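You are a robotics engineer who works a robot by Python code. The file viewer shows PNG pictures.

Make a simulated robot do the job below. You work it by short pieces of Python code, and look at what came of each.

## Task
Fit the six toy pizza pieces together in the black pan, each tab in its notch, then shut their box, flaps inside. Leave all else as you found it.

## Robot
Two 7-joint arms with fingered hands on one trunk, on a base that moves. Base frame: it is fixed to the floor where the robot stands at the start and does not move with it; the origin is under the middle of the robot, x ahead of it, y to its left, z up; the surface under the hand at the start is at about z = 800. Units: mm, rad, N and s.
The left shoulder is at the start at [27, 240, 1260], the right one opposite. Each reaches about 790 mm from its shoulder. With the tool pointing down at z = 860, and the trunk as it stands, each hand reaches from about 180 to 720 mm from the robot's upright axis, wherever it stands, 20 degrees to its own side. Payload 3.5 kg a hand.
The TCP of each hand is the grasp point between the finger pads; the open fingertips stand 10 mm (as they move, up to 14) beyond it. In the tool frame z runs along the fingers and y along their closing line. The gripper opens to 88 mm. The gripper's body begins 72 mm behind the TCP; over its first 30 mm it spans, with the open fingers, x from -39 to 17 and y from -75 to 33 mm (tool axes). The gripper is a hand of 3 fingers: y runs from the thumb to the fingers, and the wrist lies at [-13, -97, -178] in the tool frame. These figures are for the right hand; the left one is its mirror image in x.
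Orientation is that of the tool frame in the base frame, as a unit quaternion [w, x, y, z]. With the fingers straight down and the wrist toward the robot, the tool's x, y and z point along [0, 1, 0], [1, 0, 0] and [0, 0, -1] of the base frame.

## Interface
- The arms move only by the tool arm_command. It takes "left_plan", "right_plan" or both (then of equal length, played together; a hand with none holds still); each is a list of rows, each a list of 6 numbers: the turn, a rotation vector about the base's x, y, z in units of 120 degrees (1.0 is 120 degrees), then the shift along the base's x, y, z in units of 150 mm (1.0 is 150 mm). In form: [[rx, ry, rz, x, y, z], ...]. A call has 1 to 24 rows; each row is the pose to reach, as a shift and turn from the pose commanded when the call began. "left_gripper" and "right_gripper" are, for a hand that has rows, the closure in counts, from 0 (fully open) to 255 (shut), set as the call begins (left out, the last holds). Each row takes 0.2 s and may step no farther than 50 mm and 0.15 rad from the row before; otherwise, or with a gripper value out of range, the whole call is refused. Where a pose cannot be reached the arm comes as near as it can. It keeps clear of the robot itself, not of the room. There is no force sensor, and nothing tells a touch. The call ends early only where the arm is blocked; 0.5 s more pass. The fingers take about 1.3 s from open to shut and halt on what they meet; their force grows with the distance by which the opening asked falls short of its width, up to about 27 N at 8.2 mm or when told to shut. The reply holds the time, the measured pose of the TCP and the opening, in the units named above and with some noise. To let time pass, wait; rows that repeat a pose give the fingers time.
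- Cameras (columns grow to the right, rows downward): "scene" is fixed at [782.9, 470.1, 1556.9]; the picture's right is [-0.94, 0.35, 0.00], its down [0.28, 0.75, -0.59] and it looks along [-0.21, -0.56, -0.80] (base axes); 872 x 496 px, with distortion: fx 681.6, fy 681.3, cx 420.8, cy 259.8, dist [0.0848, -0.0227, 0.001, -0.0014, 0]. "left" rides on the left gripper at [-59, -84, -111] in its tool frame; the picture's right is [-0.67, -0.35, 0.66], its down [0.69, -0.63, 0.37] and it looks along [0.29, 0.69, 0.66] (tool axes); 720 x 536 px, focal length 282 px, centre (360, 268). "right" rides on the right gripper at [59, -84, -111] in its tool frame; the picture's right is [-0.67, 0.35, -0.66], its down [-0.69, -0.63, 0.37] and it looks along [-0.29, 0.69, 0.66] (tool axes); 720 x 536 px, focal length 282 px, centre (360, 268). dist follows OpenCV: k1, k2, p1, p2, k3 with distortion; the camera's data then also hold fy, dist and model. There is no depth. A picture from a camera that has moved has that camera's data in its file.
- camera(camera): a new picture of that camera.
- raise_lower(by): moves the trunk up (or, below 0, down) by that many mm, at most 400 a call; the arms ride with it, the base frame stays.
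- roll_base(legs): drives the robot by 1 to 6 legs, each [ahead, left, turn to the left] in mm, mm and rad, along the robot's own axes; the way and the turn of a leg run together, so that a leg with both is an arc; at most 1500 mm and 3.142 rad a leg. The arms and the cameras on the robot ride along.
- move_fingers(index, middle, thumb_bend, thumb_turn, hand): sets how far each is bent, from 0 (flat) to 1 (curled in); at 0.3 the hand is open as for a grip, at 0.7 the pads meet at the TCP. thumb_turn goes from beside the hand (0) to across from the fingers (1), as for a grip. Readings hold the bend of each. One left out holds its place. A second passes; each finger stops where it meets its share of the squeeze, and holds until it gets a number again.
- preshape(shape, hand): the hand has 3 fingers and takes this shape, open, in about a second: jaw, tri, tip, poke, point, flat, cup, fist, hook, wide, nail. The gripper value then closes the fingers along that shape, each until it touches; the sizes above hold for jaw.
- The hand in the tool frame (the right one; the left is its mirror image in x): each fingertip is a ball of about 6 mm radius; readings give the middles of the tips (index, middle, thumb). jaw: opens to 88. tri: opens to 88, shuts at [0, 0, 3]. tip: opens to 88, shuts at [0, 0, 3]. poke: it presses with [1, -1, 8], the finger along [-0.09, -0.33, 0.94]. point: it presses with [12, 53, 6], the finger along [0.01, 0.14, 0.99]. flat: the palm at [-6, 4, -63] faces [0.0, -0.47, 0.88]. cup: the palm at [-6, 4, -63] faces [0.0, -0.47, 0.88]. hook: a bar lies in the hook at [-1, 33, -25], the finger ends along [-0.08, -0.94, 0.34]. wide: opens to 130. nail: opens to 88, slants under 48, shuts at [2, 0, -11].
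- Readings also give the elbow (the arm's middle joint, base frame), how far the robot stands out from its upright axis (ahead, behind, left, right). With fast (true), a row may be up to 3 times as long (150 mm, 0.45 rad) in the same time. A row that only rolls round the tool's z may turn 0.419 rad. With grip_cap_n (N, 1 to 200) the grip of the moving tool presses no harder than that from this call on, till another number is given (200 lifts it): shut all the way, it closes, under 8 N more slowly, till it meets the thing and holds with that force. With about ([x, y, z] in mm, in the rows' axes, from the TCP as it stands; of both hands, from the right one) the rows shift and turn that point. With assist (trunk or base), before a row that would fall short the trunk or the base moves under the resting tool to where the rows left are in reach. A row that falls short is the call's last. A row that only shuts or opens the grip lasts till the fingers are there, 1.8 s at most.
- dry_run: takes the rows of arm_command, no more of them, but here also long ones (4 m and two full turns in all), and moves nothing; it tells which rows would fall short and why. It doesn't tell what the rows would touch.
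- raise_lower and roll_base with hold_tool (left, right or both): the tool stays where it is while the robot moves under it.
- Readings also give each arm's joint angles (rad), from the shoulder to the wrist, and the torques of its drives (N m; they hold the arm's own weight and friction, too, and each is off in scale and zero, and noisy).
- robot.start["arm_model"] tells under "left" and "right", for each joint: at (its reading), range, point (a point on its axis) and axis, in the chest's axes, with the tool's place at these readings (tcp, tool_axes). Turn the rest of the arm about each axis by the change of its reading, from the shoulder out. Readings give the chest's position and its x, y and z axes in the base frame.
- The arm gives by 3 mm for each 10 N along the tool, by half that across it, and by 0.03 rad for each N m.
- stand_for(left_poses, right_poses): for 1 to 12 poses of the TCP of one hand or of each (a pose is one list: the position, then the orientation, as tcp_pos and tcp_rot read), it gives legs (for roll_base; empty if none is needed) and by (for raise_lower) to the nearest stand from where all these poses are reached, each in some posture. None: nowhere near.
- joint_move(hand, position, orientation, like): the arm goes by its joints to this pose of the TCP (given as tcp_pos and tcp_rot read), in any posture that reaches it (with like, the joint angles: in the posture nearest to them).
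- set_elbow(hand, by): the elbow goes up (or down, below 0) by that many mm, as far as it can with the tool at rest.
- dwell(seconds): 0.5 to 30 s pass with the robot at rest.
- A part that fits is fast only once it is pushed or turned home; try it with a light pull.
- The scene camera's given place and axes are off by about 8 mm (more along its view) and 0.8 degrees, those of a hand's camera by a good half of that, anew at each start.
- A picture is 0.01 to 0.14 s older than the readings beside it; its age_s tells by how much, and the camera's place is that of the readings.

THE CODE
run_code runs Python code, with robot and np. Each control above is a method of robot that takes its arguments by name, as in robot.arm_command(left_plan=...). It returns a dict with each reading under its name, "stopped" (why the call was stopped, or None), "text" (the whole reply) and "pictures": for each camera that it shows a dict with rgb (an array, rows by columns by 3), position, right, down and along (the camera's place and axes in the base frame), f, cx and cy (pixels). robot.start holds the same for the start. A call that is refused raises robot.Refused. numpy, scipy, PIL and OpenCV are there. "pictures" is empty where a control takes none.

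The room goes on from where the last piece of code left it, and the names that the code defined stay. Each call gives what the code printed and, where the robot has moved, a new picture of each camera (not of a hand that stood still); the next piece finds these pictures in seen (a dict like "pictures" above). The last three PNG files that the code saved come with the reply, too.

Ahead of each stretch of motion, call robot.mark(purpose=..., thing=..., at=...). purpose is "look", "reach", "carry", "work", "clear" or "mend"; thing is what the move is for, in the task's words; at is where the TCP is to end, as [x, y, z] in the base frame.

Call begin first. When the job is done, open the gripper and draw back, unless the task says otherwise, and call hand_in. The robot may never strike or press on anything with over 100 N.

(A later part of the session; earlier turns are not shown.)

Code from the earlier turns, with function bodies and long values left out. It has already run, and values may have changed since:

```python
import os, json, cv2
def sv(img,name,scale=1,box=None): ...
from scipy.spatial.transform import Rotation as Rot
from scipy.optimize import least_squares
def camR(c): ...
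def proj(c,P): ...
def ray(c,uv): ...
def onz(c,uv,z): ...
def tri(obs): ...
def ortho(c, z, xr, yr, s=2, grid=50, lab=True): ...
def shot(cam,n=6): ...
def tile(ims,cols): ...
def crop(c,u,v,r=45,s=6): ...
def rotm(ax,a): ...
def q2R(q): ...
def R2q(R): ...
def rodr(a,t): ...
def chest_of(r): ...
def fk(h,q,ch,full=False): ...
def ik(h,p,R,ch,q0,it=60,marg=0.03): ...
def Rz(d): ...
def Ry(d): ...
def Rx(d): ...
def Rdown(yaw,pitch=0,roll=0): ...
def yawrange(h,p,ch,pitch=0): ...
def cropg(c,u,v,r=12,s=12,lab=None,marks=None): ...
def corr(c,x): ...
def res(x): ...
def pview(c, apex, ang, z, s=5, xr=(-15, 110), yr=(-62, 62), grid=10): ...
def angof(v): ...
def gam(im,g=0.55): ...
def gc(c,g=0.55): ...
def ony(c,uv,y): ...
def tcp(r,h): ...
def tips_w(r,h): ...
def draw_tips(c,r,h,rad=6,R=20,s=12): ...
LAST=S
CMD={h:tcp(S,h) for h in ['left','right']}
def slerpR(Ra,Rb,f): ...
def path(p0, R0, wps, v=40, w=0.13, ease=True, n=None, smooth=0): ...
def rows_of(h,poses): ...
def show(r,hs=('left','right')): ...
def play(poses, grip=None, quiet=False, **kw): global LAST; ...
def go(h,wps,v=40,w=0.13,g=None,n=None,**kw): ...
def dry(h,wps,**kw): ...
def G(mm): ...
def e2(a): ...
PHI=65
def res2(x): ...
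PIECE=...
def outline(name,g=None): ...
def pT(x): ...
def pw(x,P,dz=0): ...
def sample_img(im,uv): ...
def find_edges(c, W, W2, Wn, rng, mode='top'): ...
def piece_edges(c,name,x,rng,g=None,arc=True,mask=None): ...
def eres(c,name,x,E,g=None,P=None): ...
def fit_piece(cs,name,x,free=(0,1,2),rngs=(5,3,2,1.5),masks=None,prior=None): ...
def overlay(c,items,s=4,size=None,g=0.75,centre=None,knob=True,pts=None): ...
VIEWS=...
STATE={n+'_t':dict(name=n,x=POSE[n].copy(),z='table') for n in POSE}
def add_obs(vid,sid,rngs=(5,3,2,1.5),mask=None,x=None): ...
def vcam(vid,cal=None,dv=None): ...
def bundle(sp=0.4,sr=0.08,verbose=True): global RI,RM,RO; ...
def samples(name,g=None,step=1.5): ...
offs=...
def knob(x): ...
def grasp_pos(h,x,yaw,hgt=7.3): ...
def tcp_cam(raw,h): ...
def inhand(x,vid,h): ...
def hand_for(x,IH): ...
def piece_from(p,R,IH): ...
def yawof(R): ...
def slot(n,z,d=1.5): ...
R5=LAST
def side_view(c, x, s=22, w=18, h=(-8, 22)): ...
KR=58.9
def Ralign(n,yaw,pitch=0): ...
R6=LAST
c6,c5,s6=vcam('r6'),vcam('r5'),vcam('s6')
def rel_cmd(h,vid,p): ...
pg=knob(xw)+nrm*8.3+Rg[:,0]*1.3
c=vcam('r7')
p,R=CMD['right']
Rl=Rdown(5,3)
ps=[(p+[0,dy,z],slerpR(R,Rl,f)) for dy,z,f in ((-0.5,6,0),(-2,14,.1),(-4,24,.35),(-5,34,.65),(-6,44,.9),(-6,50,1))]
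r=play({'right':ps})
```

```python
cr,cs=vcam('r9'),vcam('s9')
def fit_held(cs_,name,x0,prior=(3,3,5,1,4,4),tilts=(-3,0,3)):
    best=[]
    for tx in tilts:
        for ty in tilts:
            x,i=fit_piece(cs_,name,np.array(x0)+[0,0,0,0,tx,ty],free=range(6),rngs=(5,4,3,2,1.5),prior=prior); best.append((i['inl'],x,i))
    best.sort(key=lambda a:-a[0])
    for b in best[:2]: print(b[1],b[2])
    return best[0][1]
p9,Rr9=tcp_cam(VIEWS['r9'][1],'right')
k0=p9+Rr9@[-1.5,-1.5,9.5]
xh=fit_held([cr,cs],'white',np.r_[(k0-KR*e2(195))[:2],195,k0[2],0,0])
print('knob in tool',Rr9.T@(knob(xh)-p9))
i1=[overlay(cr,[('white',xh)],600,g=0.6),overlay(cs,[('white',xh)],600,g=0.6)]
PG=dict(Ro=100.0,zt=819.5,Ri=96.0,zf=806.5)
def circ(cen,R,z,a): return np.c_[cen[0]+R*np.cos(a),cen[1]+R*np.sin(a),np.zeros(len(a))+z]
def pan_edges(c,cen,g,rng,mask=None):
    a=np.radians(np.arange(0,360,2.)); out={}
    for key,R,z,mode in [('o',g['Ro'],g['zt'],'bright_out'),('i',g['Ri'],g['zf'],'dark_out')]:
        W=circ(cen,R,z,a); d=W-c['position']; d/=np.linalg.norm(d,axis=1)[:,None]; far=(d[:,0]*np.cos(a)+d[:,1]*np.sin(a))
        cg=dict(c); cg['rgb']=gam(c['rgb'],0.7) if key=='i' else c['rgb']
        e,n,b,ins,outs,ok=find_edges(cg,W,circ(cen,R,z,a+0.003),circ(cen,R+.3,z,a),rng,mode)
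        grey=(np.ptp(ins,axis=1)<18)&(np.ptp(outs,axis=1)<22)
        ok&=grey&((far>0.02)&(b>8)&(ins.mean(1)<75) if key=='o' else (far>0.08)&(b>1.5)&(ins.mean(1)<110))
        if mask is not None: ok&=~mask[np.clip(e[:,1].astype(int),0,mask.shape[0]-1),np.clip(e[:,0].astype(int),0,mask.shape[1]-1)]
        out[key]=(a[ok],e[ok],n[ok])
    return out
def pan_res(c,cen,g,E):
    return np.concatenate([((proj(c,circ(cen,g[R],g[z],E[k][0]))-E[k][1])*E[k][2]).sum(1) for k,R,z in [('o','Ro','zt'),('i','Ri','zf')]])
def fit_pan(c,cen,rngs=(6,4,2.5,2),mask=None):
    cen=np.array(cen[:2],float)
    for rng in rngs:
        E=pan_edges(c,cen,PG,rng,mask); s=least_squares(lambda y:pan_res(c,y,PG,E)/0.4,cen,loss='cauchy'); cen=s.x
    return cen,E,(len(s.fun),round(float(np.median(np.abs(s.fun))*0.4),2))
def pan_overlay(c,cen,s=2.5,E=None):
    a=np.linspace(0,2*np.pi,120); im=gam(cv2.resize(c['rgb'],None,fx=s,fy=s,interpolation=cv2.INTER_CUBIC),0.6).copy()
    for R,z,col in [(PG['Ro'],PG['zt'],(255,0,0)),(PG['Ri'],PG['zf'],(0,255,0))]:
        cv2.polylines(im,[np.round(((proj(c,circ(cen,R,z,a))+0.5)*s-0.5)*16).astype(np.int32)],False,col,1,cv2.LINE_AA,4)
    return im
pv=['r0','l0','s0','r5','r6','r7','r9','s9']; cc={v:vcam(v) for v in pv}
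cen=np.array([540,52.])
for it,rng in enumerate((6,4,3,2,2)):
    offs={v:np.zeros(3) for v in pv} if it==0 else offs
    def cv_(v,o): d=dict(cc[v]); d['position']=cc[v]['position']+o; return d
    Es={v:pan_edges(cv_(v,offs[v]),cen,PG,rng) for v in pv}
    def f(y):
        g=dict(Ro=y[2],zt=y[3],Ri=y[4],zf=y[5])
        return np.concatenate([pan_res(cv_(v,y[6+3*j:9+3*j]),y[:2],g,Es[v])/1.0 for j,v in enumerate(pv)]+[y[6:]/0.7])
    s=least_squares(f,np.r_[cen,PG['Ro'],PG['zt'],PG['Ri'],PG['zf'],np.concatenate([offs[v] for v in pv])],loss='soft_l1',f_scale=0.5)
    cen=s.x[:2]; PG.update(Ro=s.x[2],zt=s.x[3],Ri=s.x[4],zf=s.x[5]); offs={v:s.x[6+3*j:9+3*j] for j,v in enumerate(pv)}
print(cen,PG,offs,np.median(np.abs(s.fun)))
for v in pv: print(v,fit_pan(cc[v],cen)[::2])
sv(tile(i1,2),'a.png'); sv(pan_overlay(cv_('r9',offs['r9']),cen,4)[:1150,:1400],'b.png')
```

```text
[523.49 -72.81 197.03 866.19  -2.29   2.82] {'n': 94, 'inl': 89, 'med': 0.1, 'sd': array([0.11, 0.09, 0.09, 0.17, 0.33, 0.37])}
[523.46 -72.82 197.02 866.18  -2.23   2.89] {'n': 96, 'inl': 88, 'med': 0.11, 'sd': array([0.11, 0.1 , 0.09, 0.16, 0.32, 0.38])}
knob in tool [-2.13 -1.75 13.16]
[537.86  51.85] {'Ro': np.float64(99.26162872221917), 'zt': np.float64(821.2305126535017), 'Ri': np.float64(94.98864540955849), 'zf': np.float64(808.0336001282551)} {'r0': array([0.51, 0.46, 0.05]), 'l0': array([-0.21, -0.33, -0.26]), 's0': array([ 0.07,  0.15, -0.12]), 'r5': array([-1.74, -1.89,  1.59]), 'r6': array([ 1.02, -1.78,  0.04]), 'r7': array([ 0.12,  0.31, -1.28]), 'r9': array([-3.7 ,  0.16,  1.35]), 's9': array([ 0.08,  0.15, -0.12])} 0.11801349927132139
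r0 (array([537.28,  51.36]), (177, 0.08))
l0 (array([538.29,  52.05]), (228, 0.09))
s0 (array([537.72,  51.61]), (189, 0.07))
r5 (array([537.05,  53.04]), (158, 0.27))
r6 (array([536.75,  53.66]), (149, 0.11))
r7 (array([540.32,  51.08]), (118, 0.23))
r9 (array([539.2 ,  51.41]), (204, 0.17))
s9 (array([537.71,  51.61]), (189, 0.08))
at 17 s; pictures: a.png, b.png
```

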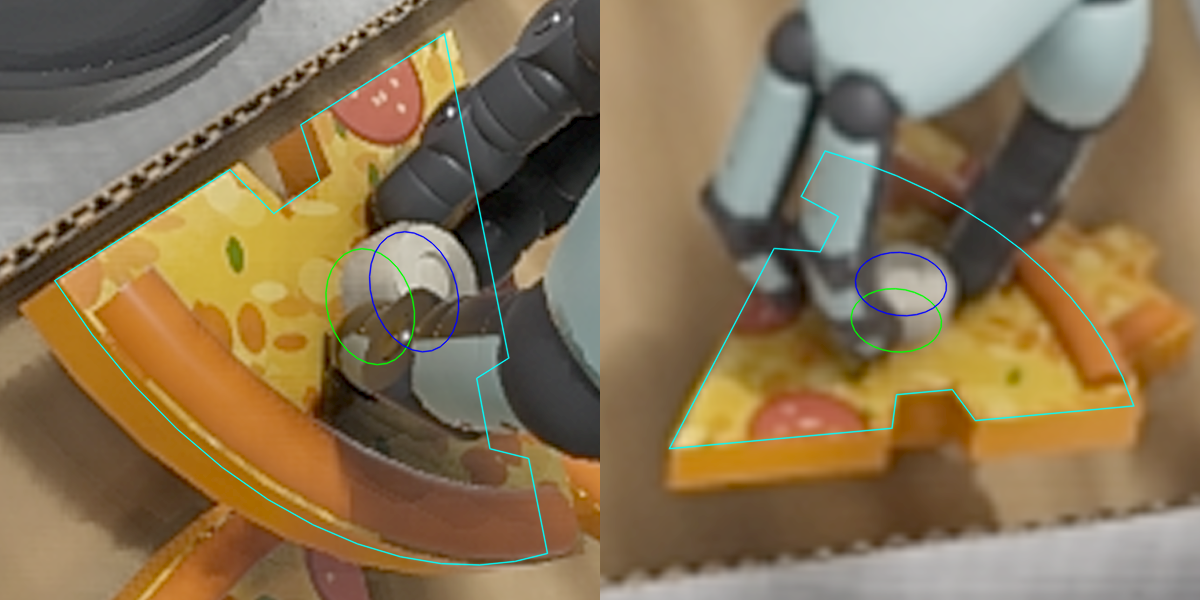

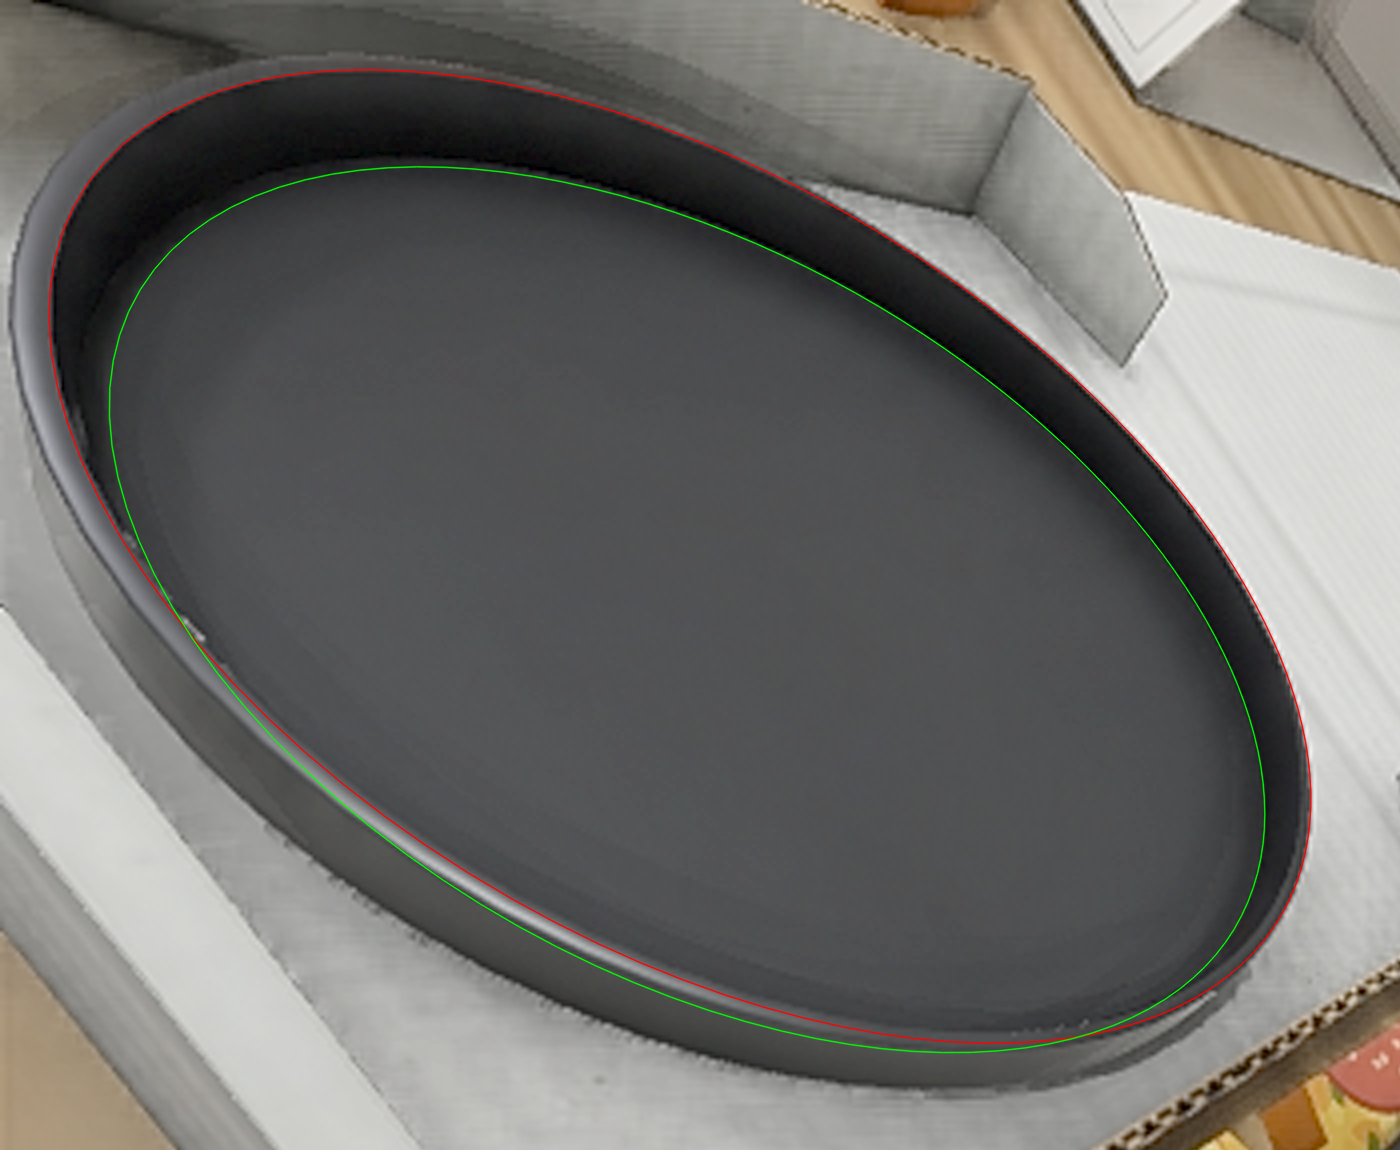

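```python
TS=3; TX=(-8,98); TY=(-52,52)
_gx,_gy=np.meshgrid(np.arange(TX[0],TX[1],1/TS),np.arange(TY[0],TY[1],1/TS)); _GP=np.c_[_gx.ravel(),_gy.ravel()]
def pwarp(c,x):
    uv=proj(c,pw(x,_GP)).reshape(_gx.shape+(2,)).astype(np.float32)
    im=cv2.remap(c['rgb'].astype(np.float32),uv[...,0],uv[...,1],cv2.INTER_CUBIC)
    H,W=c['rgb'].shape[:2]; ok=(uv[...,0]>1)&(uv[...,0]<W-2)&(uv[...,1]>1)&(uv[...,1]<H-2)
    return np.maximum(im,0),ok
def pfeat(im):
    l=np.log(im+12); return np.stack([l[...,1]-l[...,0],0.5*(l[...,2]-l[...,0]),0.35*l[...,1]],-1).astype(np.float32)
def pmask(c,name,x,im,ok):
    m=np.zeros(_gx.shape,np.uint8); o=outline(name)
    cv2.fillPoly(m,[np.round((o-[TX[0],TY[0]])*TS).astype(np.int32)],1); m=cv2.erode(m,np.ones((5,5),np.uint8))>0
    R,t=pT(x); cp=R.T@(c['position']-t)
    for hh,fn in [(h_,lambda X,Y:np.hypot(X-KR,Y)>10.8) for h_ in (0,3,6,10)]+[(h_,lambda X,Y:np.hypot(X,Y)<rr_) for h_,rr_ in ((0,81.0),)]+[(4,lambda X,Y:np.hypot(X,Y)<83)]:
        f=hh/cp[2]; m&=fn(_gx+(cp[0]-_gx)*f,_gy+(cp[1]-_gy)*f)
    sat=(im.max(-1)-im.min(-1))/(im.max(-1)+1e-3); warm=((sat>0.42)&(im[...,2]<im[...,0])&(im.max(-1)>30)).astype(np.uint8)
    warm=cv2.morphologyEx(warm,cv2.MORPH_CLOSE,np.ones((11,11),np.uint8)); warm=cv2.erode(warm,np.ones((5,5),np.uint8))>0
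    return m&ok&warm
def pres(c,x):
    a=proj(c,pw(x,np.array([[45.,0],[46,0],[45,1]]))); return 1/np.sqrt(np.prod(np.linalg.svd(a[1:]-a[0])[1]))
TPL={n:[] for n in PIECE}
def add_tpl(name,c,x):
    im,ok=pwarp(c,x); TPL[name].append(dict(f=pfeat(im),m=pmask(c,name,x,im,ok),res=pres(c,x),im=im))
def tex_match(c,name,x,sr=3.0,hw=6,stride=4,thr=0.8):
    im,ok=pwarp(c,x); f=pfeat(im); m=pmask(c,name,x,im,ok); res_=pres(c,x); H=int(hw*TS); Sr=int(sr*TS); out={}
    for T in TPL[name]:
        sg=0.6*np.sqrt(abs(res_**2-T['res']**2))*TS; tf=T['f']; ff=f
        if sg>0.3:
            if res_>T['res']: tf=cv2.GaussianBlur(tf,(0,0),sg)
            else: ff=cv2.GaussianBlur(f,(0,0),sg)
        for i in range(H+Sr,f.shape[0]-H-Sr,stride*TS):
            for j in range(H+Sr,f.shape[1]-H-Sr,stride*TS):
                mm=T['m'][i-H:i+H+1,j-H:j+H+1]&m[i-H:i+H+1,j-H:j+H+1]
                if mm.mean()<0.75: continue
                tp=np.ascontiguousarray(tf[i-H:i+H+1,j-H:j+H+1])
                if tp[mm][:,0].std()<0.025: continue
                sc=cv2.matchTemplate(np.ascontiguousarray(ff[i-H-Sr:i+H+Sr+1,j-H-Sr:j+H+Sr+1]),tp,cv2.TM_CCOEFF_NORMED,mask=mm.astype(np.uint8)); sc=np.nan_to_num(sc,nan=-1,posinf=-1,neginf=-1)
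                a,b=np.unravel_index(np.argmax(sc),sc.shape)
                if sc[a,b]<thr or a in(0,2*Sr) or b in(0,2*Sr): continue
                gx=(sc[a,b+1]-sc[a,b-1])/2; gy=(sc[a+1,b]-sc[a-1,b])/2
                Hs=np.array([[sc[a,b+1]+sc[a,b-1]-2*sc[a,b],(sc[a+1,b+1]+sc[a-1,b-1]-sc[a+1,b-1]-sc[a-1,b+1])/4],[0,sc[a+1,b]+sc[a-1,b]-2*sc[a,b]]]); Hs[1,0]=Hs[0,1]
                ev=np.linalg.eigvalsh(-Hs)
                if ev[0]<0.12*ev[1] or ev[0]<=0: continue
                d=np.clip(-np.linalg.solve(Hs,[gx,gy]),-1,1)+[b-Sr,a-Sr]; P=np.array([_gx[i,j],_gy[i,j]])
                q=sc[a,b]-0.1*T['res']
                if (i,j) not in out or out[(i,j)][0]<q: out[(i,j)]=(q,P,P+d/TS)
    if not out: return np.zeros((0,2)),np.zeros((0,2))
    return np.array([v[1] for v in out.values()]),proj(c,pw(x,np.array([v[2] for v in out.values()])))
def fit2(cs_,name,x,free=range(6),prior=(10,10,10,5,6,6),sched=((5,0),(2.5,2.5),(1.5,1.5)),offs=None,sig_off=1.2):
    # offs: indices of cameras that get a free shift of their own
    x=np.array(x,float); x00=x.copy(); free=list(free); P=samples(name)[0]; offs=offs or []; o=np.zeros((len(cs_),3))
    def cam(j,o):
        d=dict(cs_[j]); d['position']=cs_[j]['position']+o[j]; return d
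    for sr,er in sched:
        M=[tex_match(cam(j,o),name,x,sr) for j in range(len(cs_))]
        Es=[piece_edges(cam(j,o),name,x,er or 3) for j in range(len(cs_))]; ew=0.4 if er else 3
        def un(y):
            z=x.copy(); z[free]=y[:len(free)]; oo=o.copy()
            for k,j in enumerate(offs): oo[j]=y[len(free)+3*k:len(free)+3*k+3]
            return z,oo
        def f(y):
            z,oo=un(y); r=[]
            for j in range(len(cs_)):
                c=cam(j,oo)
                if len(M[j][0]): r.append((proj(c,pw(z,M[j][0]))-M[j][1]).ravel()/0.4)
                r.append(eres(c,name,z,Es[j],P=P)/ew)
            r=np.concatenate(r); r=np.sign(r)*np.sqrt(np.log1p(r*r))
            return np.r_[r,(y[:len(free)]-x00[free])/np.array(prior)[:len(free)],y[len(free):]/sig_off]
        y0=np.r_[x[free],np.concatenate([o[j] for j in offs]) if offs else []]
        s=least_squares(f,y0); x,o=un(s.x)
    rr=np.abs(s.fun[:-len(y0)])
    return x,dict(tex=[len(m[0]) for m in M],edge=[len(E['i']) for E in Es],inl=round(float((rr<0.8).mean()),2),sd=np.sqrt(np.diag(np.linalg.inv(s.jac.T@s.jac)))[:len(free)],off=o[offs])
for v,n in [('r1','white'),('r0','white'),('r0','purple'),('r9','purple'),('r1','green'),('r0','green'),('s1','black')]:
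    c=vcam(v); x,i=fit_piece([c],n,STATE[n+'_t']['x'],rngs=(6,4,3,2,1.5)); print(v,n,x,i['inl'],i['n']); add_tpl(n,c,x)
sv(tile([(gam(T['im'].clip(0,255),0.7)*(0.35+0.65*T['m'][...,None])).astype(np.uint8)[::-1] for n in TPL for T in TPL[n]],4),'b.png')
x0=np.r_[(k0-KR*e2(196))[:2],196,k0[2],0,0]
for cs_,of in [([cr],None),([cs],None),([cr,cs],[0])]:
    x,i=fit2(cs_,'white',x0,offs=of); print(x,i,'knob in tool',Rr9.T@(knob(x)-p9-(i['off'][0] if of else 0)))
    if len(cs_)==1 and cs_[0] is cr: xh=x
sv(tile([overlay(cr,[('white',xh)],600,g=0.6),overlay(cs,[('white',x)],600,g=0.6)],2),'a.png')
```

```text
r1 white [ 439.12 -325.02  133.86  812.96] 65 69
r0 white [ 438.99 -325.03  133.83  812.96] 66 70
r0 purple [ 419.78 -195.09   82.89  812.96] 76 76
r9 purple [ 420.66 -197.8    82.91  812.96] 67 72
r1 green [ 610.04 -179.38 -161.36  812.96] 68 68
r0 green [ 610.1  -179.35 -161.56  812.96] 69 73
s1 black [ 837.91 -356.7    90.45  812.96] 76 78
[524.3  -73.14 196.97 869.78   0.92   0.63] {'tex': [29], 'edge': [48], 'inl': 0.94, 'sd': array([0.36, 0.13, 0.09, 0.51, 0.42, 0.33]), 'off': array([], shape=(0, 3), dtype=float64)} knob in tool [-2.47 -0.79  9.62]
[522.58 -74.31 196.52 866.88   1.42   0.3 ] {'tex': [44], 'edge': [60], 'inl': 0.97, 'sd': array([1.  , 2.11, 0.5 , 2.3 , 0.7 , 0.72]), 'off': array([], shape=(0, 3), dtype=float64)} knob in tool [-3.03 -2.85 12.41]
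[523.55 -72.22 196.93 868.98   1.11   0.69] {'tex': [29, 45], 'edge': [48, 60], 'inl': 0.96, 'sd': array([0.35, 0.66, 0.08, 0.84, 0.34, 0.26]), 'off': array([[-0.87,  0.99, -0.7 ]])} knob in tool [-2.51 -0.69  9.72]
at 17 s; pictures: b.png, a.png
```

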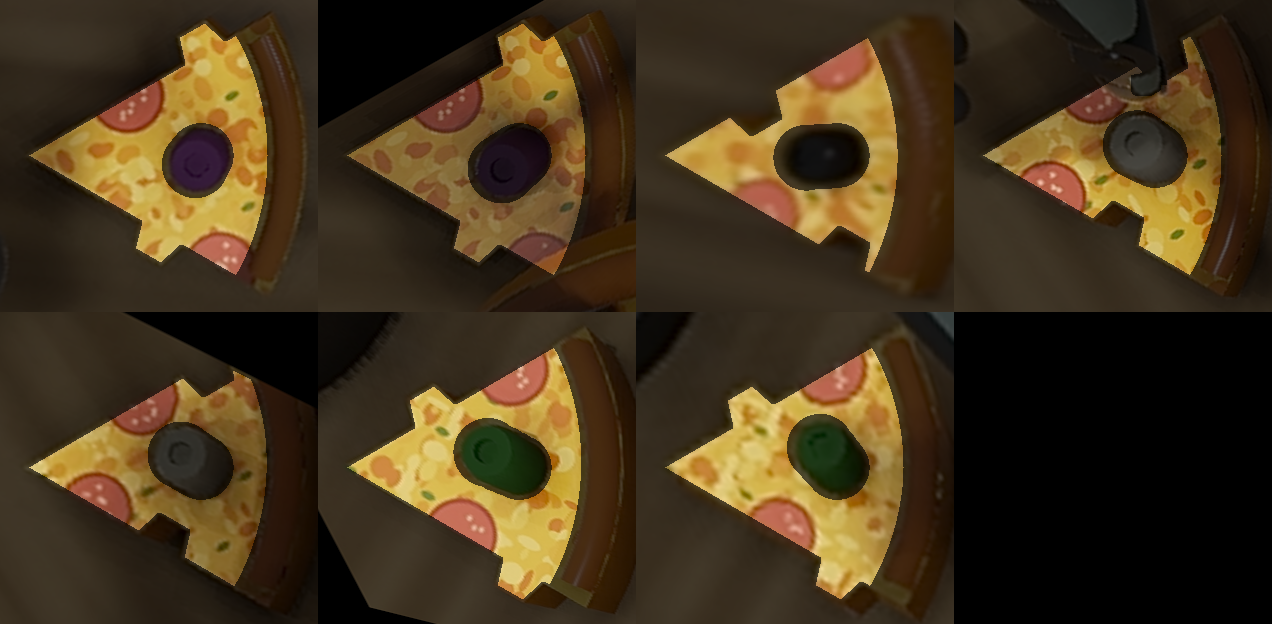

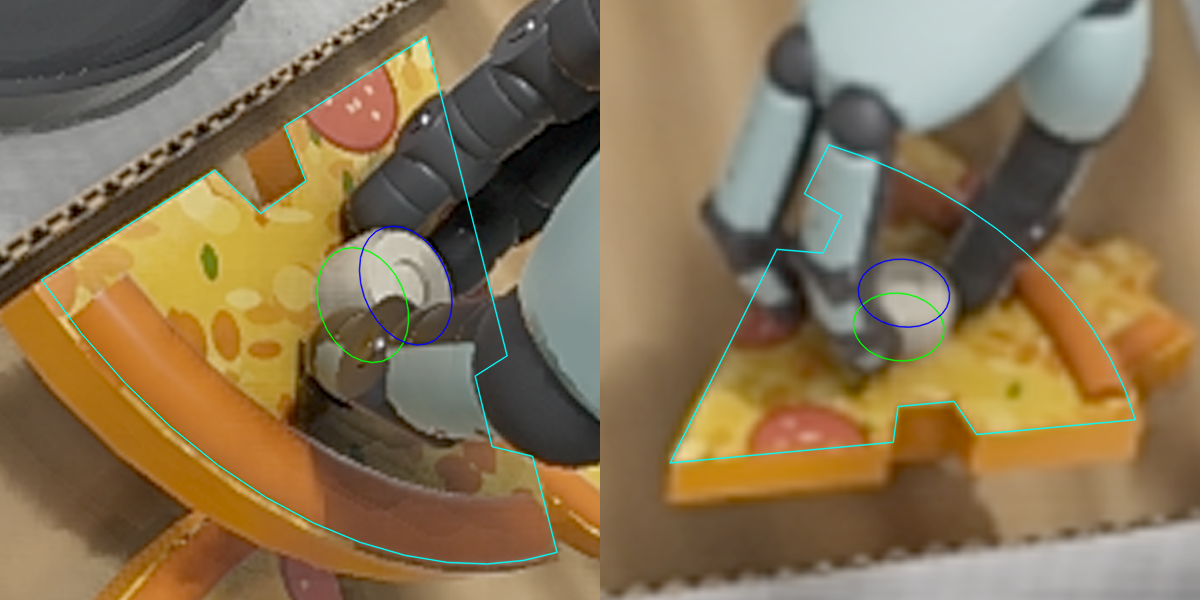

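```python
PAN=np.array([537.8,51.7,0]); ZP=819.7
IH=inhand(xh,'r9','right')
def slot(n,z,d=1.5):
    a=PHI+60*['purple','black','red','white','green','yellow'].index(n); return np.r_[(PAN+d*e2(a))[:2],a,z]
OFF={'right':np.array([0.3,0.3,-2.0]),'left':np.zeros(3)}   # commanded minus reached
pt_,Rt_=hand_for(slot('white',ZP+17,0),IH); pt_=pt_+OFF['right']; print(pt_,yawof(Rt_),Rt_[:,2])
p,R=CMD['right']; m=np.array([1,1,0])
wps=[(p+(pt_-p)*m*0.9+[0,0,-1],slerpR(R,Rt_,0.92)),(pt_*m+[0,0,p[2]-12],Rt_),(pt_,Rt_)]
robot.mark(purpose='carry',thing='pizza piece with the white knob',at=[float(pt_[0]),float(pt_[1]),829.5])
r=go('right',wps,v=25,w=0.125)
def look(tag,cl):
    for cam in cl: VIEWS[cam[0]+tag]=(cam,shot(cam,3))
    return [vcam(cam[0]+tag) for cam in cl]
cr,cs,cl=look('10',['right','scene','left'])
p10,R10=tcp_cam(VIEWS['r10'][1],'right'); x0=piece_from(p10,R10,IH); print('pred',x0)
for cs_,of in [([cr],None),([cs,cl],None),([cr,cs,cl],[0])]:
    x,i=fit2(cs_,'white',x0,offs=of); print(x,i)
for c in (cr,cs,cl): print(fit_pan(c,PAN,rngs=(3,2,2))[::2])
sv(tile([overlay(c,[('white',x)],600,g=0.6) for c in (cr,cs,cl)],3),'a.png')
```

```text
[511.58   0.33 844.37] 53.21616422077878 [ 0.01  0.04 -1.  ]
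t 19.5 stopped None
right [510.7   0.3 847.4] err [-0.88 -0.03  3.03] [-0.28  0.05  0.04] open 10.2 tips [[4.7, 9.8, 4.3], [-9.7, 10.4, 4.3], [-0.2, -13.6, 2.6]] q [0.777, 0.337, -0.867, 1.255, 1.126, -0.977, 0.127] tq [11.76, 3.01, 2.84, 3.43, 0.09, 0.38, 0.07] elbow [253.0, -285.5, 1059.3]
pred [ 536.37   52.23 -114.9   837.83    0.08   -0.14]
[ 536.88   52.16 -115.85  837.88   -1.34   -0.43] {'tex': [28], 'edge': [52], 'inl': 0.97, 'sd': array([0.25, 0.16, 0.08, 0.36, 0.23, 0.22]), 'off': array([], shape=(0, 3), dtype=float64)}
[ 538.64   55.16 -116.13  839.88   -1.52    0.13] {'tex': [41, 51], 'edge': [76, 73], 'inl': 0.94, 'sd': array([0.07, 0.06, 0.1 , 0.11, 0.19, 0.17]), 'off': array([], shape=(0, 3), dtype=float64)}
[ 538.55   55.22 -115.96  839.87   -1.38    0.06] {'tex': [28, 41, 50], 'edge': [52, 76, 73], 'inl': 0.94, 'sd': array([0.05, 0.05, 0.06, 0.1 , 0.14, 0.14]), 'off': array([[1.1 , 2.81, 2.75]])}
(array([539.9 ,  50.34]), (158, 0.39))
(array([537.73,  51.62]), (122, 0.08))
(array([541.58,  53.06]), (156, 0.11))
at 19 s; pictures: scene, right, a.png
```

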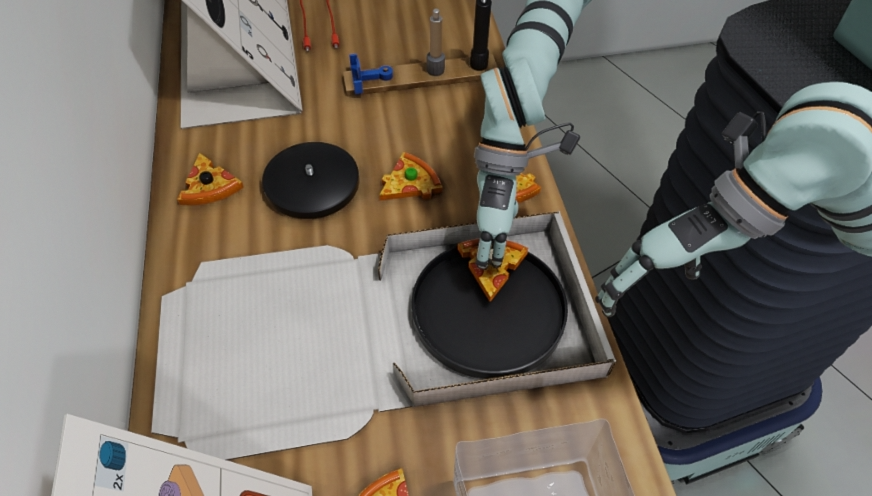

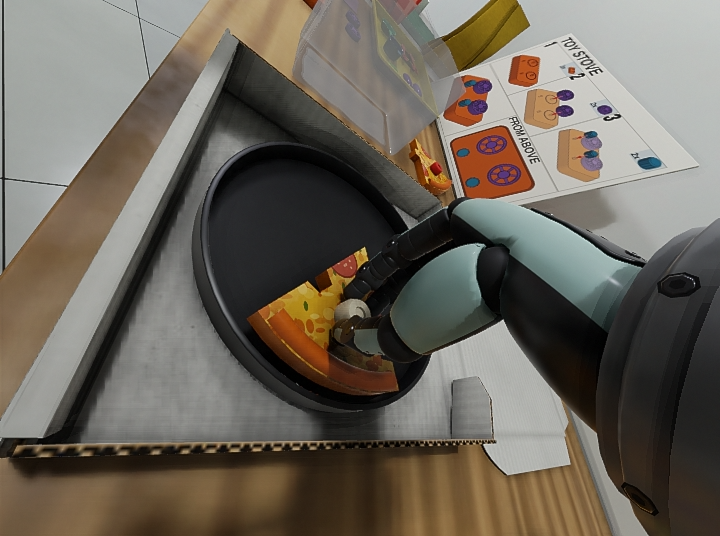

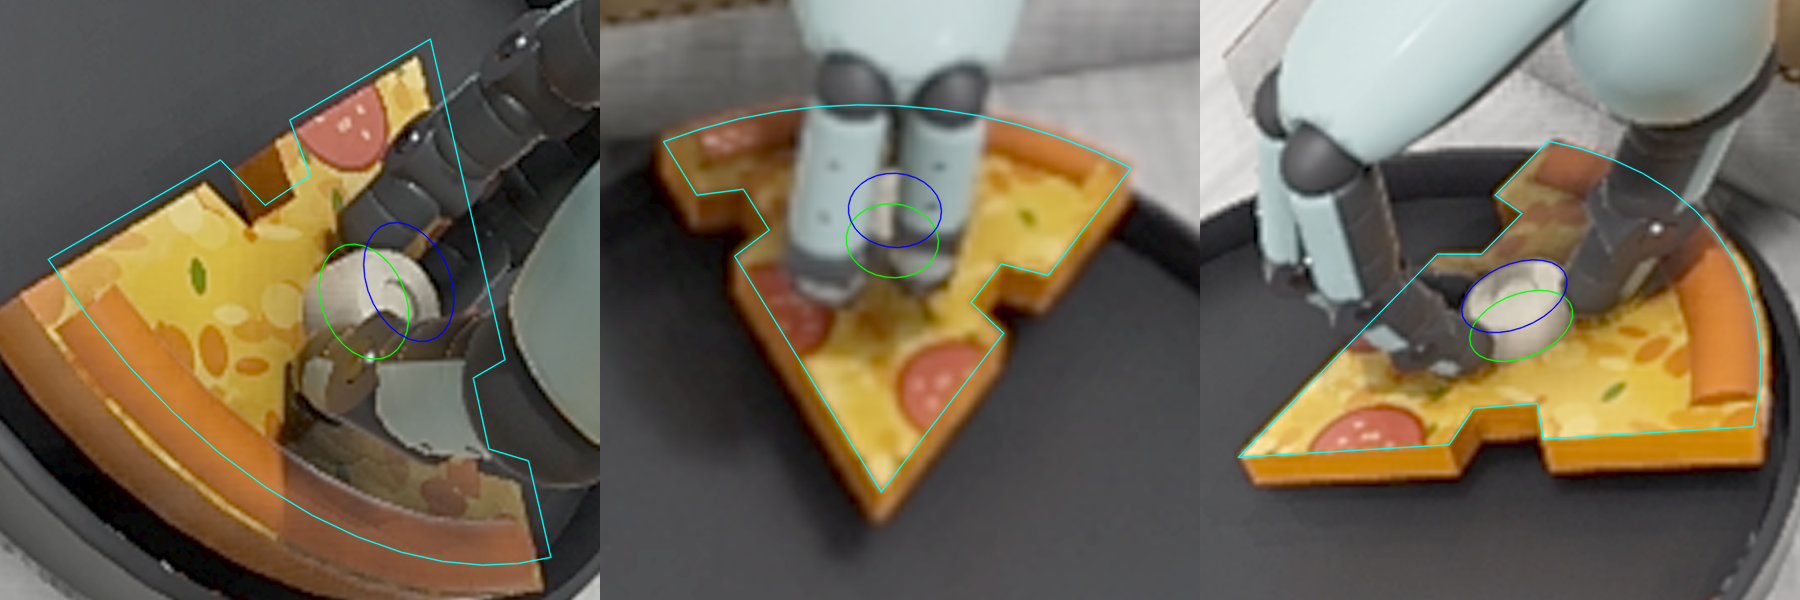

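```python
def pan_pts(c,cen,g,key,a):
    if key=='i': return circ(cen,g['Ri'],g['zf'],a)
    W=circ(cen,g['Rc'],g['zc'],a); d=W-c['position']; t=np.c_[-np.sin(a),np.cos(a),0*a]; n=np.cross(t,d); n/=np.linalg.norm(n,axis=1)[:,None]
    n*=np.sign(n[:,0]*np.cos(a)+n[:,1]*np.sin(a)+1e-9)[:,None]
    return W+1.6*n
PG.update(Rc=98.0,zc=820.3)
def pan_edges(c,cen,g,rng,mask=None):
    a=np.radians(np.arange(0,360,2.)); out={}
    for key,mode in [('o','bright_out'),('i','dark_out')]:
        W=pan_pts(c,cen,g,key,a); d=W-c['position']; d/=np.linalg.norm(d,axis=1)[:,None]; far=(d[:,0]*np.cos(a)+d[:,1]*np.sin(a))
        cg=dict(c); cg['rgb']=gam(c['rgb'],0.7) if key=='i' else c['rgb']
        e,n,b,ins,outs,ok=find_edges(cg,W,pan_pts(c,cen,g,key,a+0.003),W+0.3*np.c_[np.cos(a),np.sin(a),0*a],rng,mode)
        grey=(np.ptp(ins,axis=1)<18)&(np.ptp(outs,axis=1)<22)
        ok&=grey&((far>0.0)&(b>14)&(ins.mean(1)<75)&(outs.mean(1)>85) if key=='o' else (far>0.1)&(b>2.5)&(ins.mean(1)<110))
        if mask is not None: ok&=~mask[np.clip(e[:,1].astype(int),0,mask.shape[0]-1),np.clip(e[:,0].astype(int),0,mask.shape[1]-1)]
        out[key]=(a[ok],e[ok],n[ok])
    return out
def pan_res(c,cen,g,E):
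    return np.concatenate([((proj(c,pan_pts(c,cen,g,k,E[k][0]))-E[k][1])*E[k][2]).sum(1) for k in 'oi'])
def pan_overlay(c,cen,s=2.5,E=None):
    a=np.linspace(0,2*np.pi,120); im=gam(cv2.resize(c['rgb'],None,fx=s,fy=s,interpolation=cv2.INTER_CUBIC),0.6).copy()
    for k,col in [('o',(255,0,0)),('i',(0,255,0))]:
        cv2.polylines(im,[np.round(((proj(c,pan_pts(c,cen,PG,k,a))+0.5)*s-0.5)*16).astype(np.int32)],False,col,1,cv2.LINE_AA,4)
        if E is not None:
            for p in E[k][1]: cv2.circle(im,tuple(np.round((p+0.5)*s-0.5).astype(int)),2,(255,255,0),-1)
    return im
def shiftc(c,o):
    d=dict(c); d['position']=c['position']+o[:3]
    if len(o)>3: d['right'],d['down'],d['along']=camR(c)@Rot.from_rotvec(np.radians(o[3:])).as_matrix().T
    return d
def rob(r): return np.sign(r)*np.sqrt(np.log1p(r*r))
pv=['r0','l0','s0','r5','r6','r7','r9','r10','l10']; cc={v:vcam(v) for v in pv}; offs={v:np.zeros(3) for v in pv}; cen=PAN[:2].copy()
sg_={v:(0.05 if v[0]=='s' else 0.5 if v in('r0','l0') else 1.3) for v in pv}
for rng in (8,6,4,3,2,2):
    Es={v:pan_edges(shiftc(cc[v],offs[v]),cen,PG,rng) for v in pv}
    def f(y):
        g=dict(Rc=y[2],zc=y[3],Ri=y[4],zf=y[5])
        return np.concatenate([rob(pan_res(shiftc(cc[v],y[6+3*j:9+3*j]),y[:2],g,Es[v])/(0.25*rng))*0.5 for j,v in enumerate(pv)]+[y[6+3*j:9+3*j]/sg_[v] for j,v in enumerate(pv)])
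    s=least_squares(f,np.r_[cen,PG['Rc'],PG['zc'],PG['Ri'],PG['zf'],np.concatenate([offs[v] for v in pv])])
    cen=s.x[:2]; PG.update(Rc=s.x[2],zc=s.x[3],Ri=s.x[4],zf=s.x[5]); offs={v:s.x[6+3*j:9+3*j] for j,v in enumerate(pv)}
print(cen,PG,offs)
for v in pv: print(v,len(Es[v]['o'][0]),len(Es[v]['i'][0]),np.median(np.abs(pan_res(shiftc(cc[v],offs[v]),cen,PG,Es[v]))), cc[v]['position']+offs[v])
sv(pan_overlay(shiftc(cc['r10'],offs['r10']),cen,4,Es['r10'])[500:1700,700:1800],'a.png')
sv(pan_overlay(shiftc(cc['r9'],offs['r9']),cen,4,Es['r9'])[:1150,:1400],'b.png')
```

```text
[537.83  51.8 ] {'Ro': np.float64(99.26162872221917), 'zt': np.float64(821.2305126535017), 'Ri': np.float64(94.90686152815238), 'zf': np.float64(808.3925949765649), 'Rc': np.float64(97.90781964908382), 'zc': np.float64(820.6638413305963)} {'r0': array([0.36, 0.31, 0.42]), 'l0': array([-0.29, -0.36,  0.07]), 's0': array([-0.,  0., -0.]), 'r5': array([ 1.19, -0.98, -0.19]), 'r6': array([ 0.72, -1.82,  0.57]), 'r7': array([-0.31,  0.37, -0.66]), 'r9': array([-0.14,  0.66, -0.33]), 'r10': array([ 0.28,  1.39, -0.42]), 'l10': array([-2.01, -1.39, -1.25])}
r0 69 95 0.08441172659183832 [ 353.71  -74.65 1093.79]
l0 120 108 0.09835706327606164 [ 348.82  123.98 1094.39]
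s0 78 91 0.06830046043322704 [ 776.27  464.27 1561.57]
r5 44 85 0.07489022875565221 [429.31 -35.52 994.61]
r6 74 73 0.08242627125599473 [370.96  -3.56 969.29]
r7 60 58 0.0955142914790165 [376.22  -2.58 925.45]
r9 71 110 0.06859805849407216 [367.55 -38.13 983.93]
r10 29 68 0.07763739626148473 [408.75 -39.38 954.11]
l10 93 71 0.13186237968281067 [ 347.78  123.44 1094.36]
at 19 s; pictures: a.png, b.png
```

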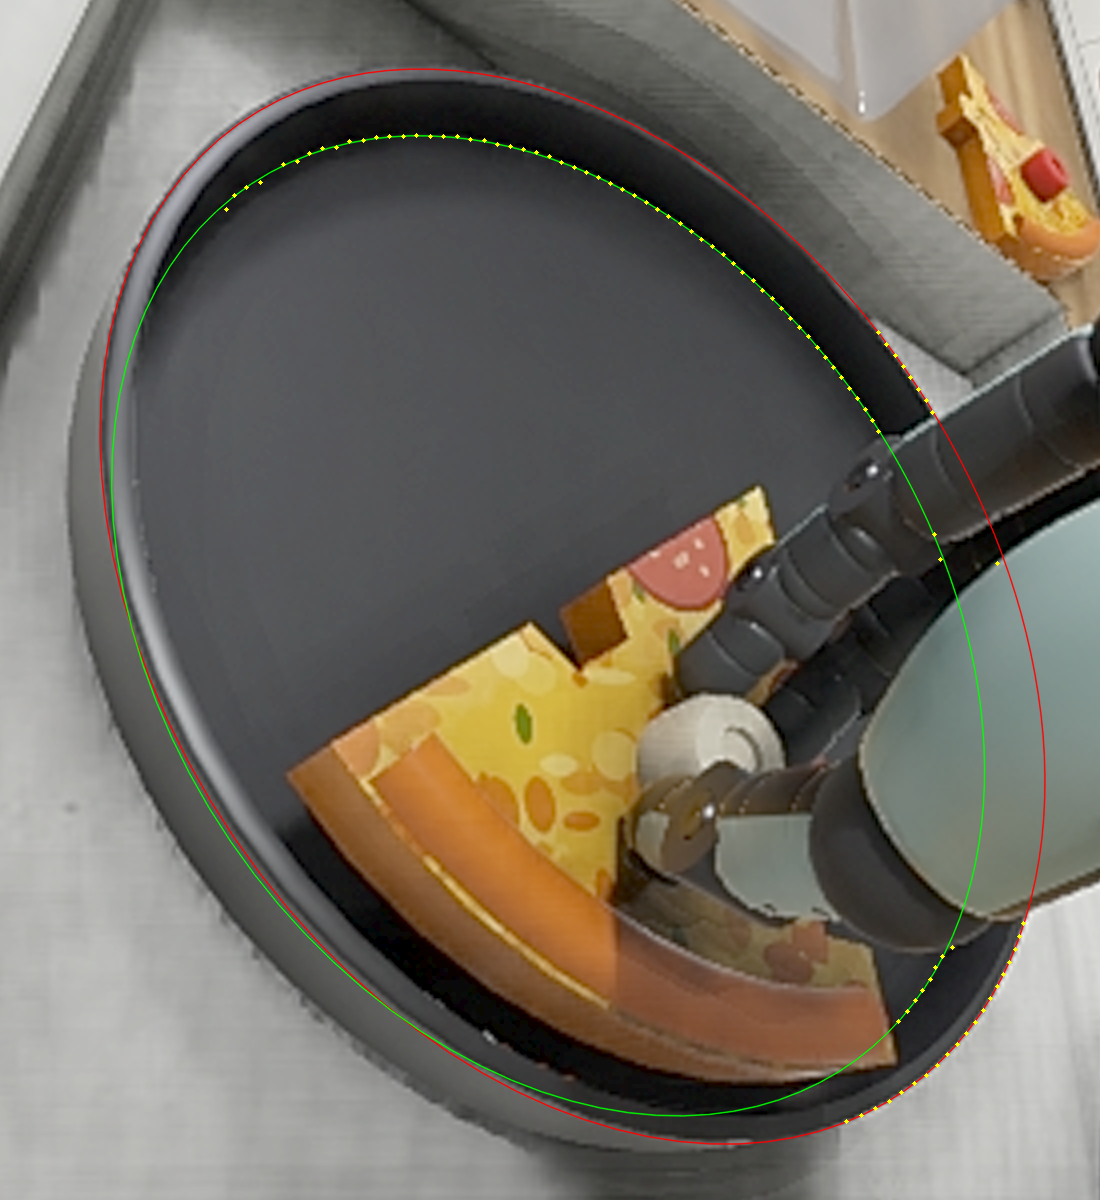

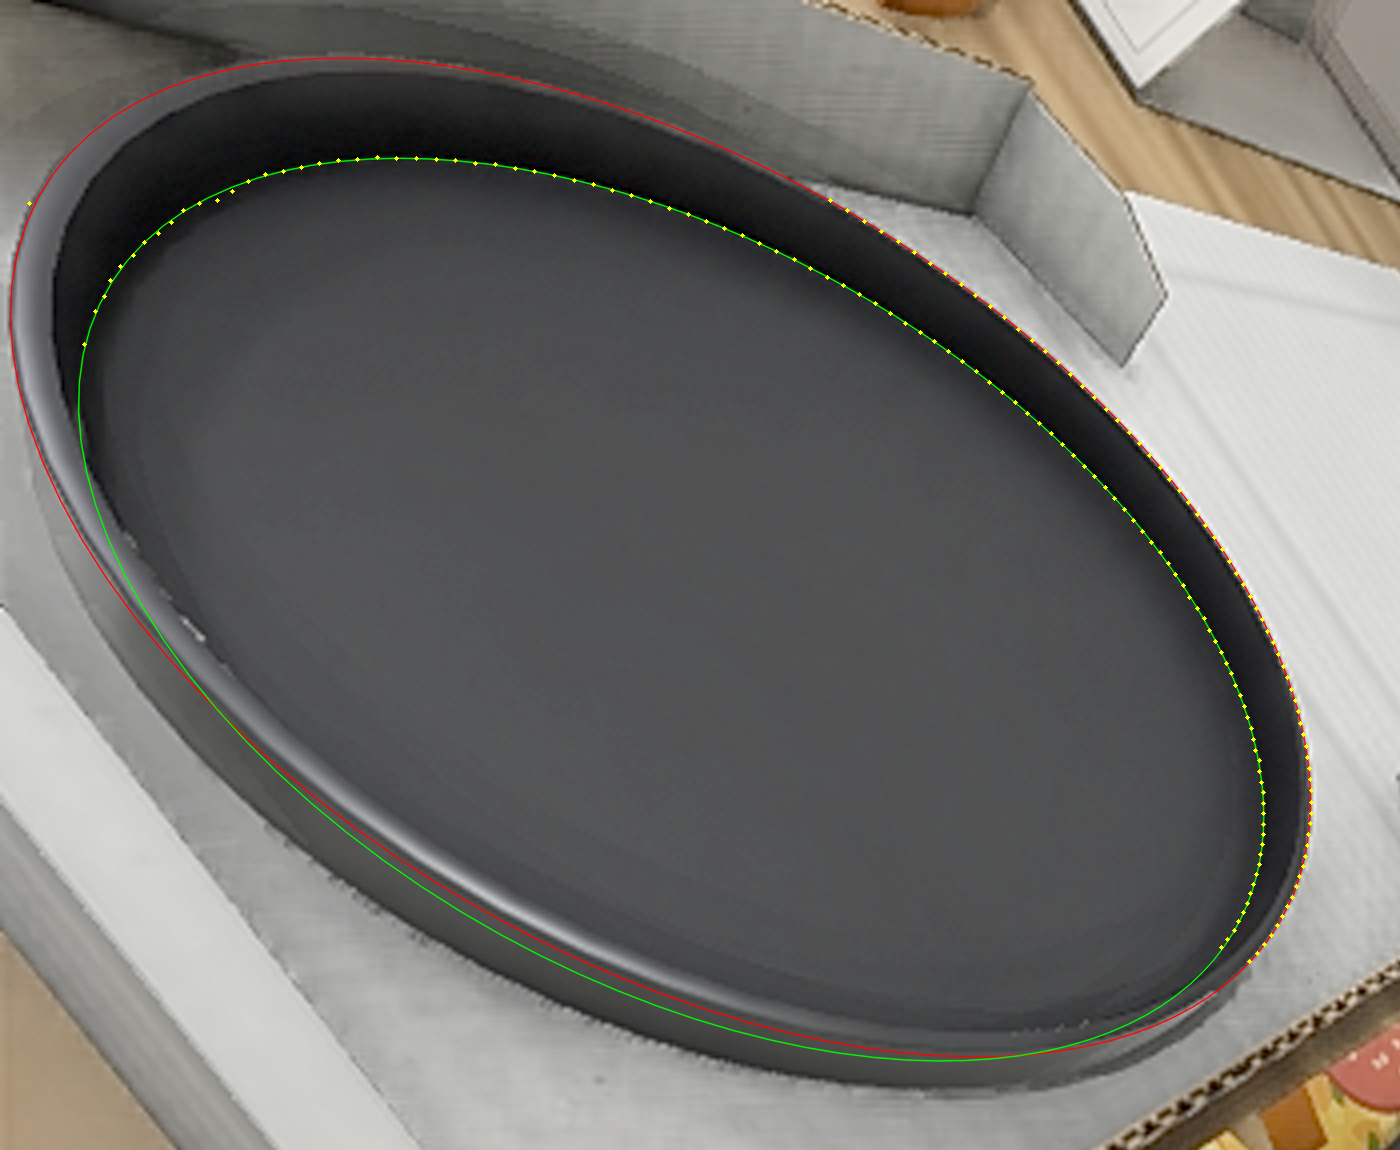

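```python
PAN=np.array([537.83,51.8,0]); ZP=820.4
PLACED={}
def solve(vids,held=None,xh=None,placed=None,flat=True,sched=((5,6,0),(2.5,3,2.5),(1.5,2,1.5)),verbose=True):
    placed=dict(PLACED if placed is None else placed); cs_=[vcam(v) for v in vids]; nc=len(cs_)
    X={n:np.r_[x[:4],0,0] if len(x)==4 else np.array(x,float) for n,x in placed.items()}
    if held: X[held]=np.array(xh,float)
    nm=list(X); X00={n:X[n].copy() for n in nm}; Ps={n:samples(n)[0] for n in nm}
    o=np.zeros((nc,6)); cen=PAN[:2].copy()
    so=np.array([[.02]*3+[.002]*3 if v[0]=='s' else [1.4]*3+[.12]*3 for v in vids])
    def pri(n): return np.array([10,10,10,5,6,6.]) if n==held else np.array([3,3,3]+([.25,.15,.15] if flat else [5,5,5]))
    for n in nm:
        if n!=held and flat: X00[n][3:]=[ZP,0,0]
    for sr,pr,er in sched:
        cc=[shiftc(c,oo) for c,oo in zip(cs_,o)]
        M={(j,n):tex_match(cc[j],n,X[n],sr) for j in range(nc) for n in nm}
        Es={(j,n):piece_edges(cc[j],n,X[n],er or 3) for j in range(nc) for n in nm}; ew=0.6 if er else 4
        PE=[pan_edges(c,cen,PG,pr) for c in cc]
        def un(y): return y[:6*nc].reshape(nc,6),y[6*nc:6*nc+2],{n:y[6*nc+2+6*k:6*nc+8+6*k] for k,n in enumerate(nm)}
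        def f(y):
            oo,ce,Z=un(y); r=[]
            for j in range(nc):
                c=shiftc(cs_[j],oo[j]); r.append(pan_res(c,ce,PG,PE[j])/(0.22*pr))
                for n in nm:
                    m=M[j,n]
                    if len(m[0])>=3: r.append((proj(c,pw(Z[n],m[0]))-m[1]).ravel()/(0.45 if er else 1.2))
                    if len(m[0])>=3 or n==held: r.append(eres(c,n,Z[n],Es[j,n],P=Ps[n])/ew)
            return np.concatenate([rob(np.concatenate(r)),(oo/so).ravel(),(ce-PAN[:2])/2]+[(Z[n]-X00[n])/pri(n) for n in nm])
        s=least_squares(f,np.r_[o.ravel(),cen,np.concatenate([X[n] for n in nm]) if nm else []],x_scale='jac',max_nfev=25); o,cen,X=un(s.x)
    if verbose:
        print('pan',cen,'offs',{v:o[j] for j,v in enumerate(vids) if v[0]!='s'})
        for n in nm:
            x=X[n]; a=x[2]; d=x[:2]-cen
            print(n,x,'radial %.2f tang %.2f'%(d@e2(a)[:2],d@e2(a+90)[:2]),'phi %.2f'%((a-60*ORDER.index(n)+180)%360-180),'tex',[len(M[j,n][0]) for j in range(nc)])
    return X,cen,[shiftc(c,oo) for c,oo in zip(cs_,o)],o
ORDER=['purple','black','red','white','green','yellow']
X,cen,cc,o=solve(['r10','s10','l10'],'white',x0)
```

```text
pan [537.89  51.81] offs {'r10': array([ 0.35,  1.14, -0.7 ,  0.09, -0.02, -0.02]), 'l10': array([-2.18, -0.34, -1.48, -0.19, -0.01,  0.02])}
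white [ 537.51   53.4  -116.01  837.23   -1.07   -0.24] radial -1.27 tang -1.04 phi 63.99 tex [28, 40, 52]
at 19 s; pictures: none, as the robot has not moved
```

```python
def cmd_for(h,xnow,xgoal):
    Ra,ta=pT(xnow); Rb,tb=pT(xgoal); D=Rb@Ra.T; p,R=CMD[h]
    return D@(p-ta)+tb,D@R
PAN[:2]=cen
goal=slot('white',ZP-0.5,1.3)
ps=[cmd_for('right',X['white'],np.r_[slot('white',ZP+z,d),0,0]) for z,d in ((10,0.2),(3,1.0),(-0.5,1.3))]
robot.mark(purpose='carry',thing='pizza piece with the white knob',at=list(map(float,ps[-1][0])))
r=play({'right':ps})
look('11',['right','scene','left'])
X,cen,cc,o=solve(['r11','s11','l11'],'white',np.r_[slot('white',ZP,1.3),0,0])
```

```text
t 20.3 stopped None
right [512.8  -2.5 829.8] err [0.59 0.36 2.76] [ 0.35  0.13 -0.15] open 10.2 tips [[4.7, 9.8, 4.3], [-9.7, 10.4, 4.3], [-0.2, -13.6, 2.6]] q [0.761, 0.323, -0.876, 1.203, 1.126, -0.909, 0.04] tq [11.66, 3.33, 2.22, 3.38, 0.05, 0.15, 0.15] elbow [249.0, -283.7, 1055.5]
pan [537.85  51.76] offs {'r11': array([-0.6 , -0.23, -0.7 ,  0.08, -0.05, -0.07]), 'l11': array([-2.18, -0.65, -1.56, -0.15, -0.01,  0.02])}
white [538.3   50.32 245.01 820.81  -0.2    0.32] radial 1.12 tang 1.02 phi 65.01 tex [29, 40, 50]
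at 20 s; pictures: scene, right
```

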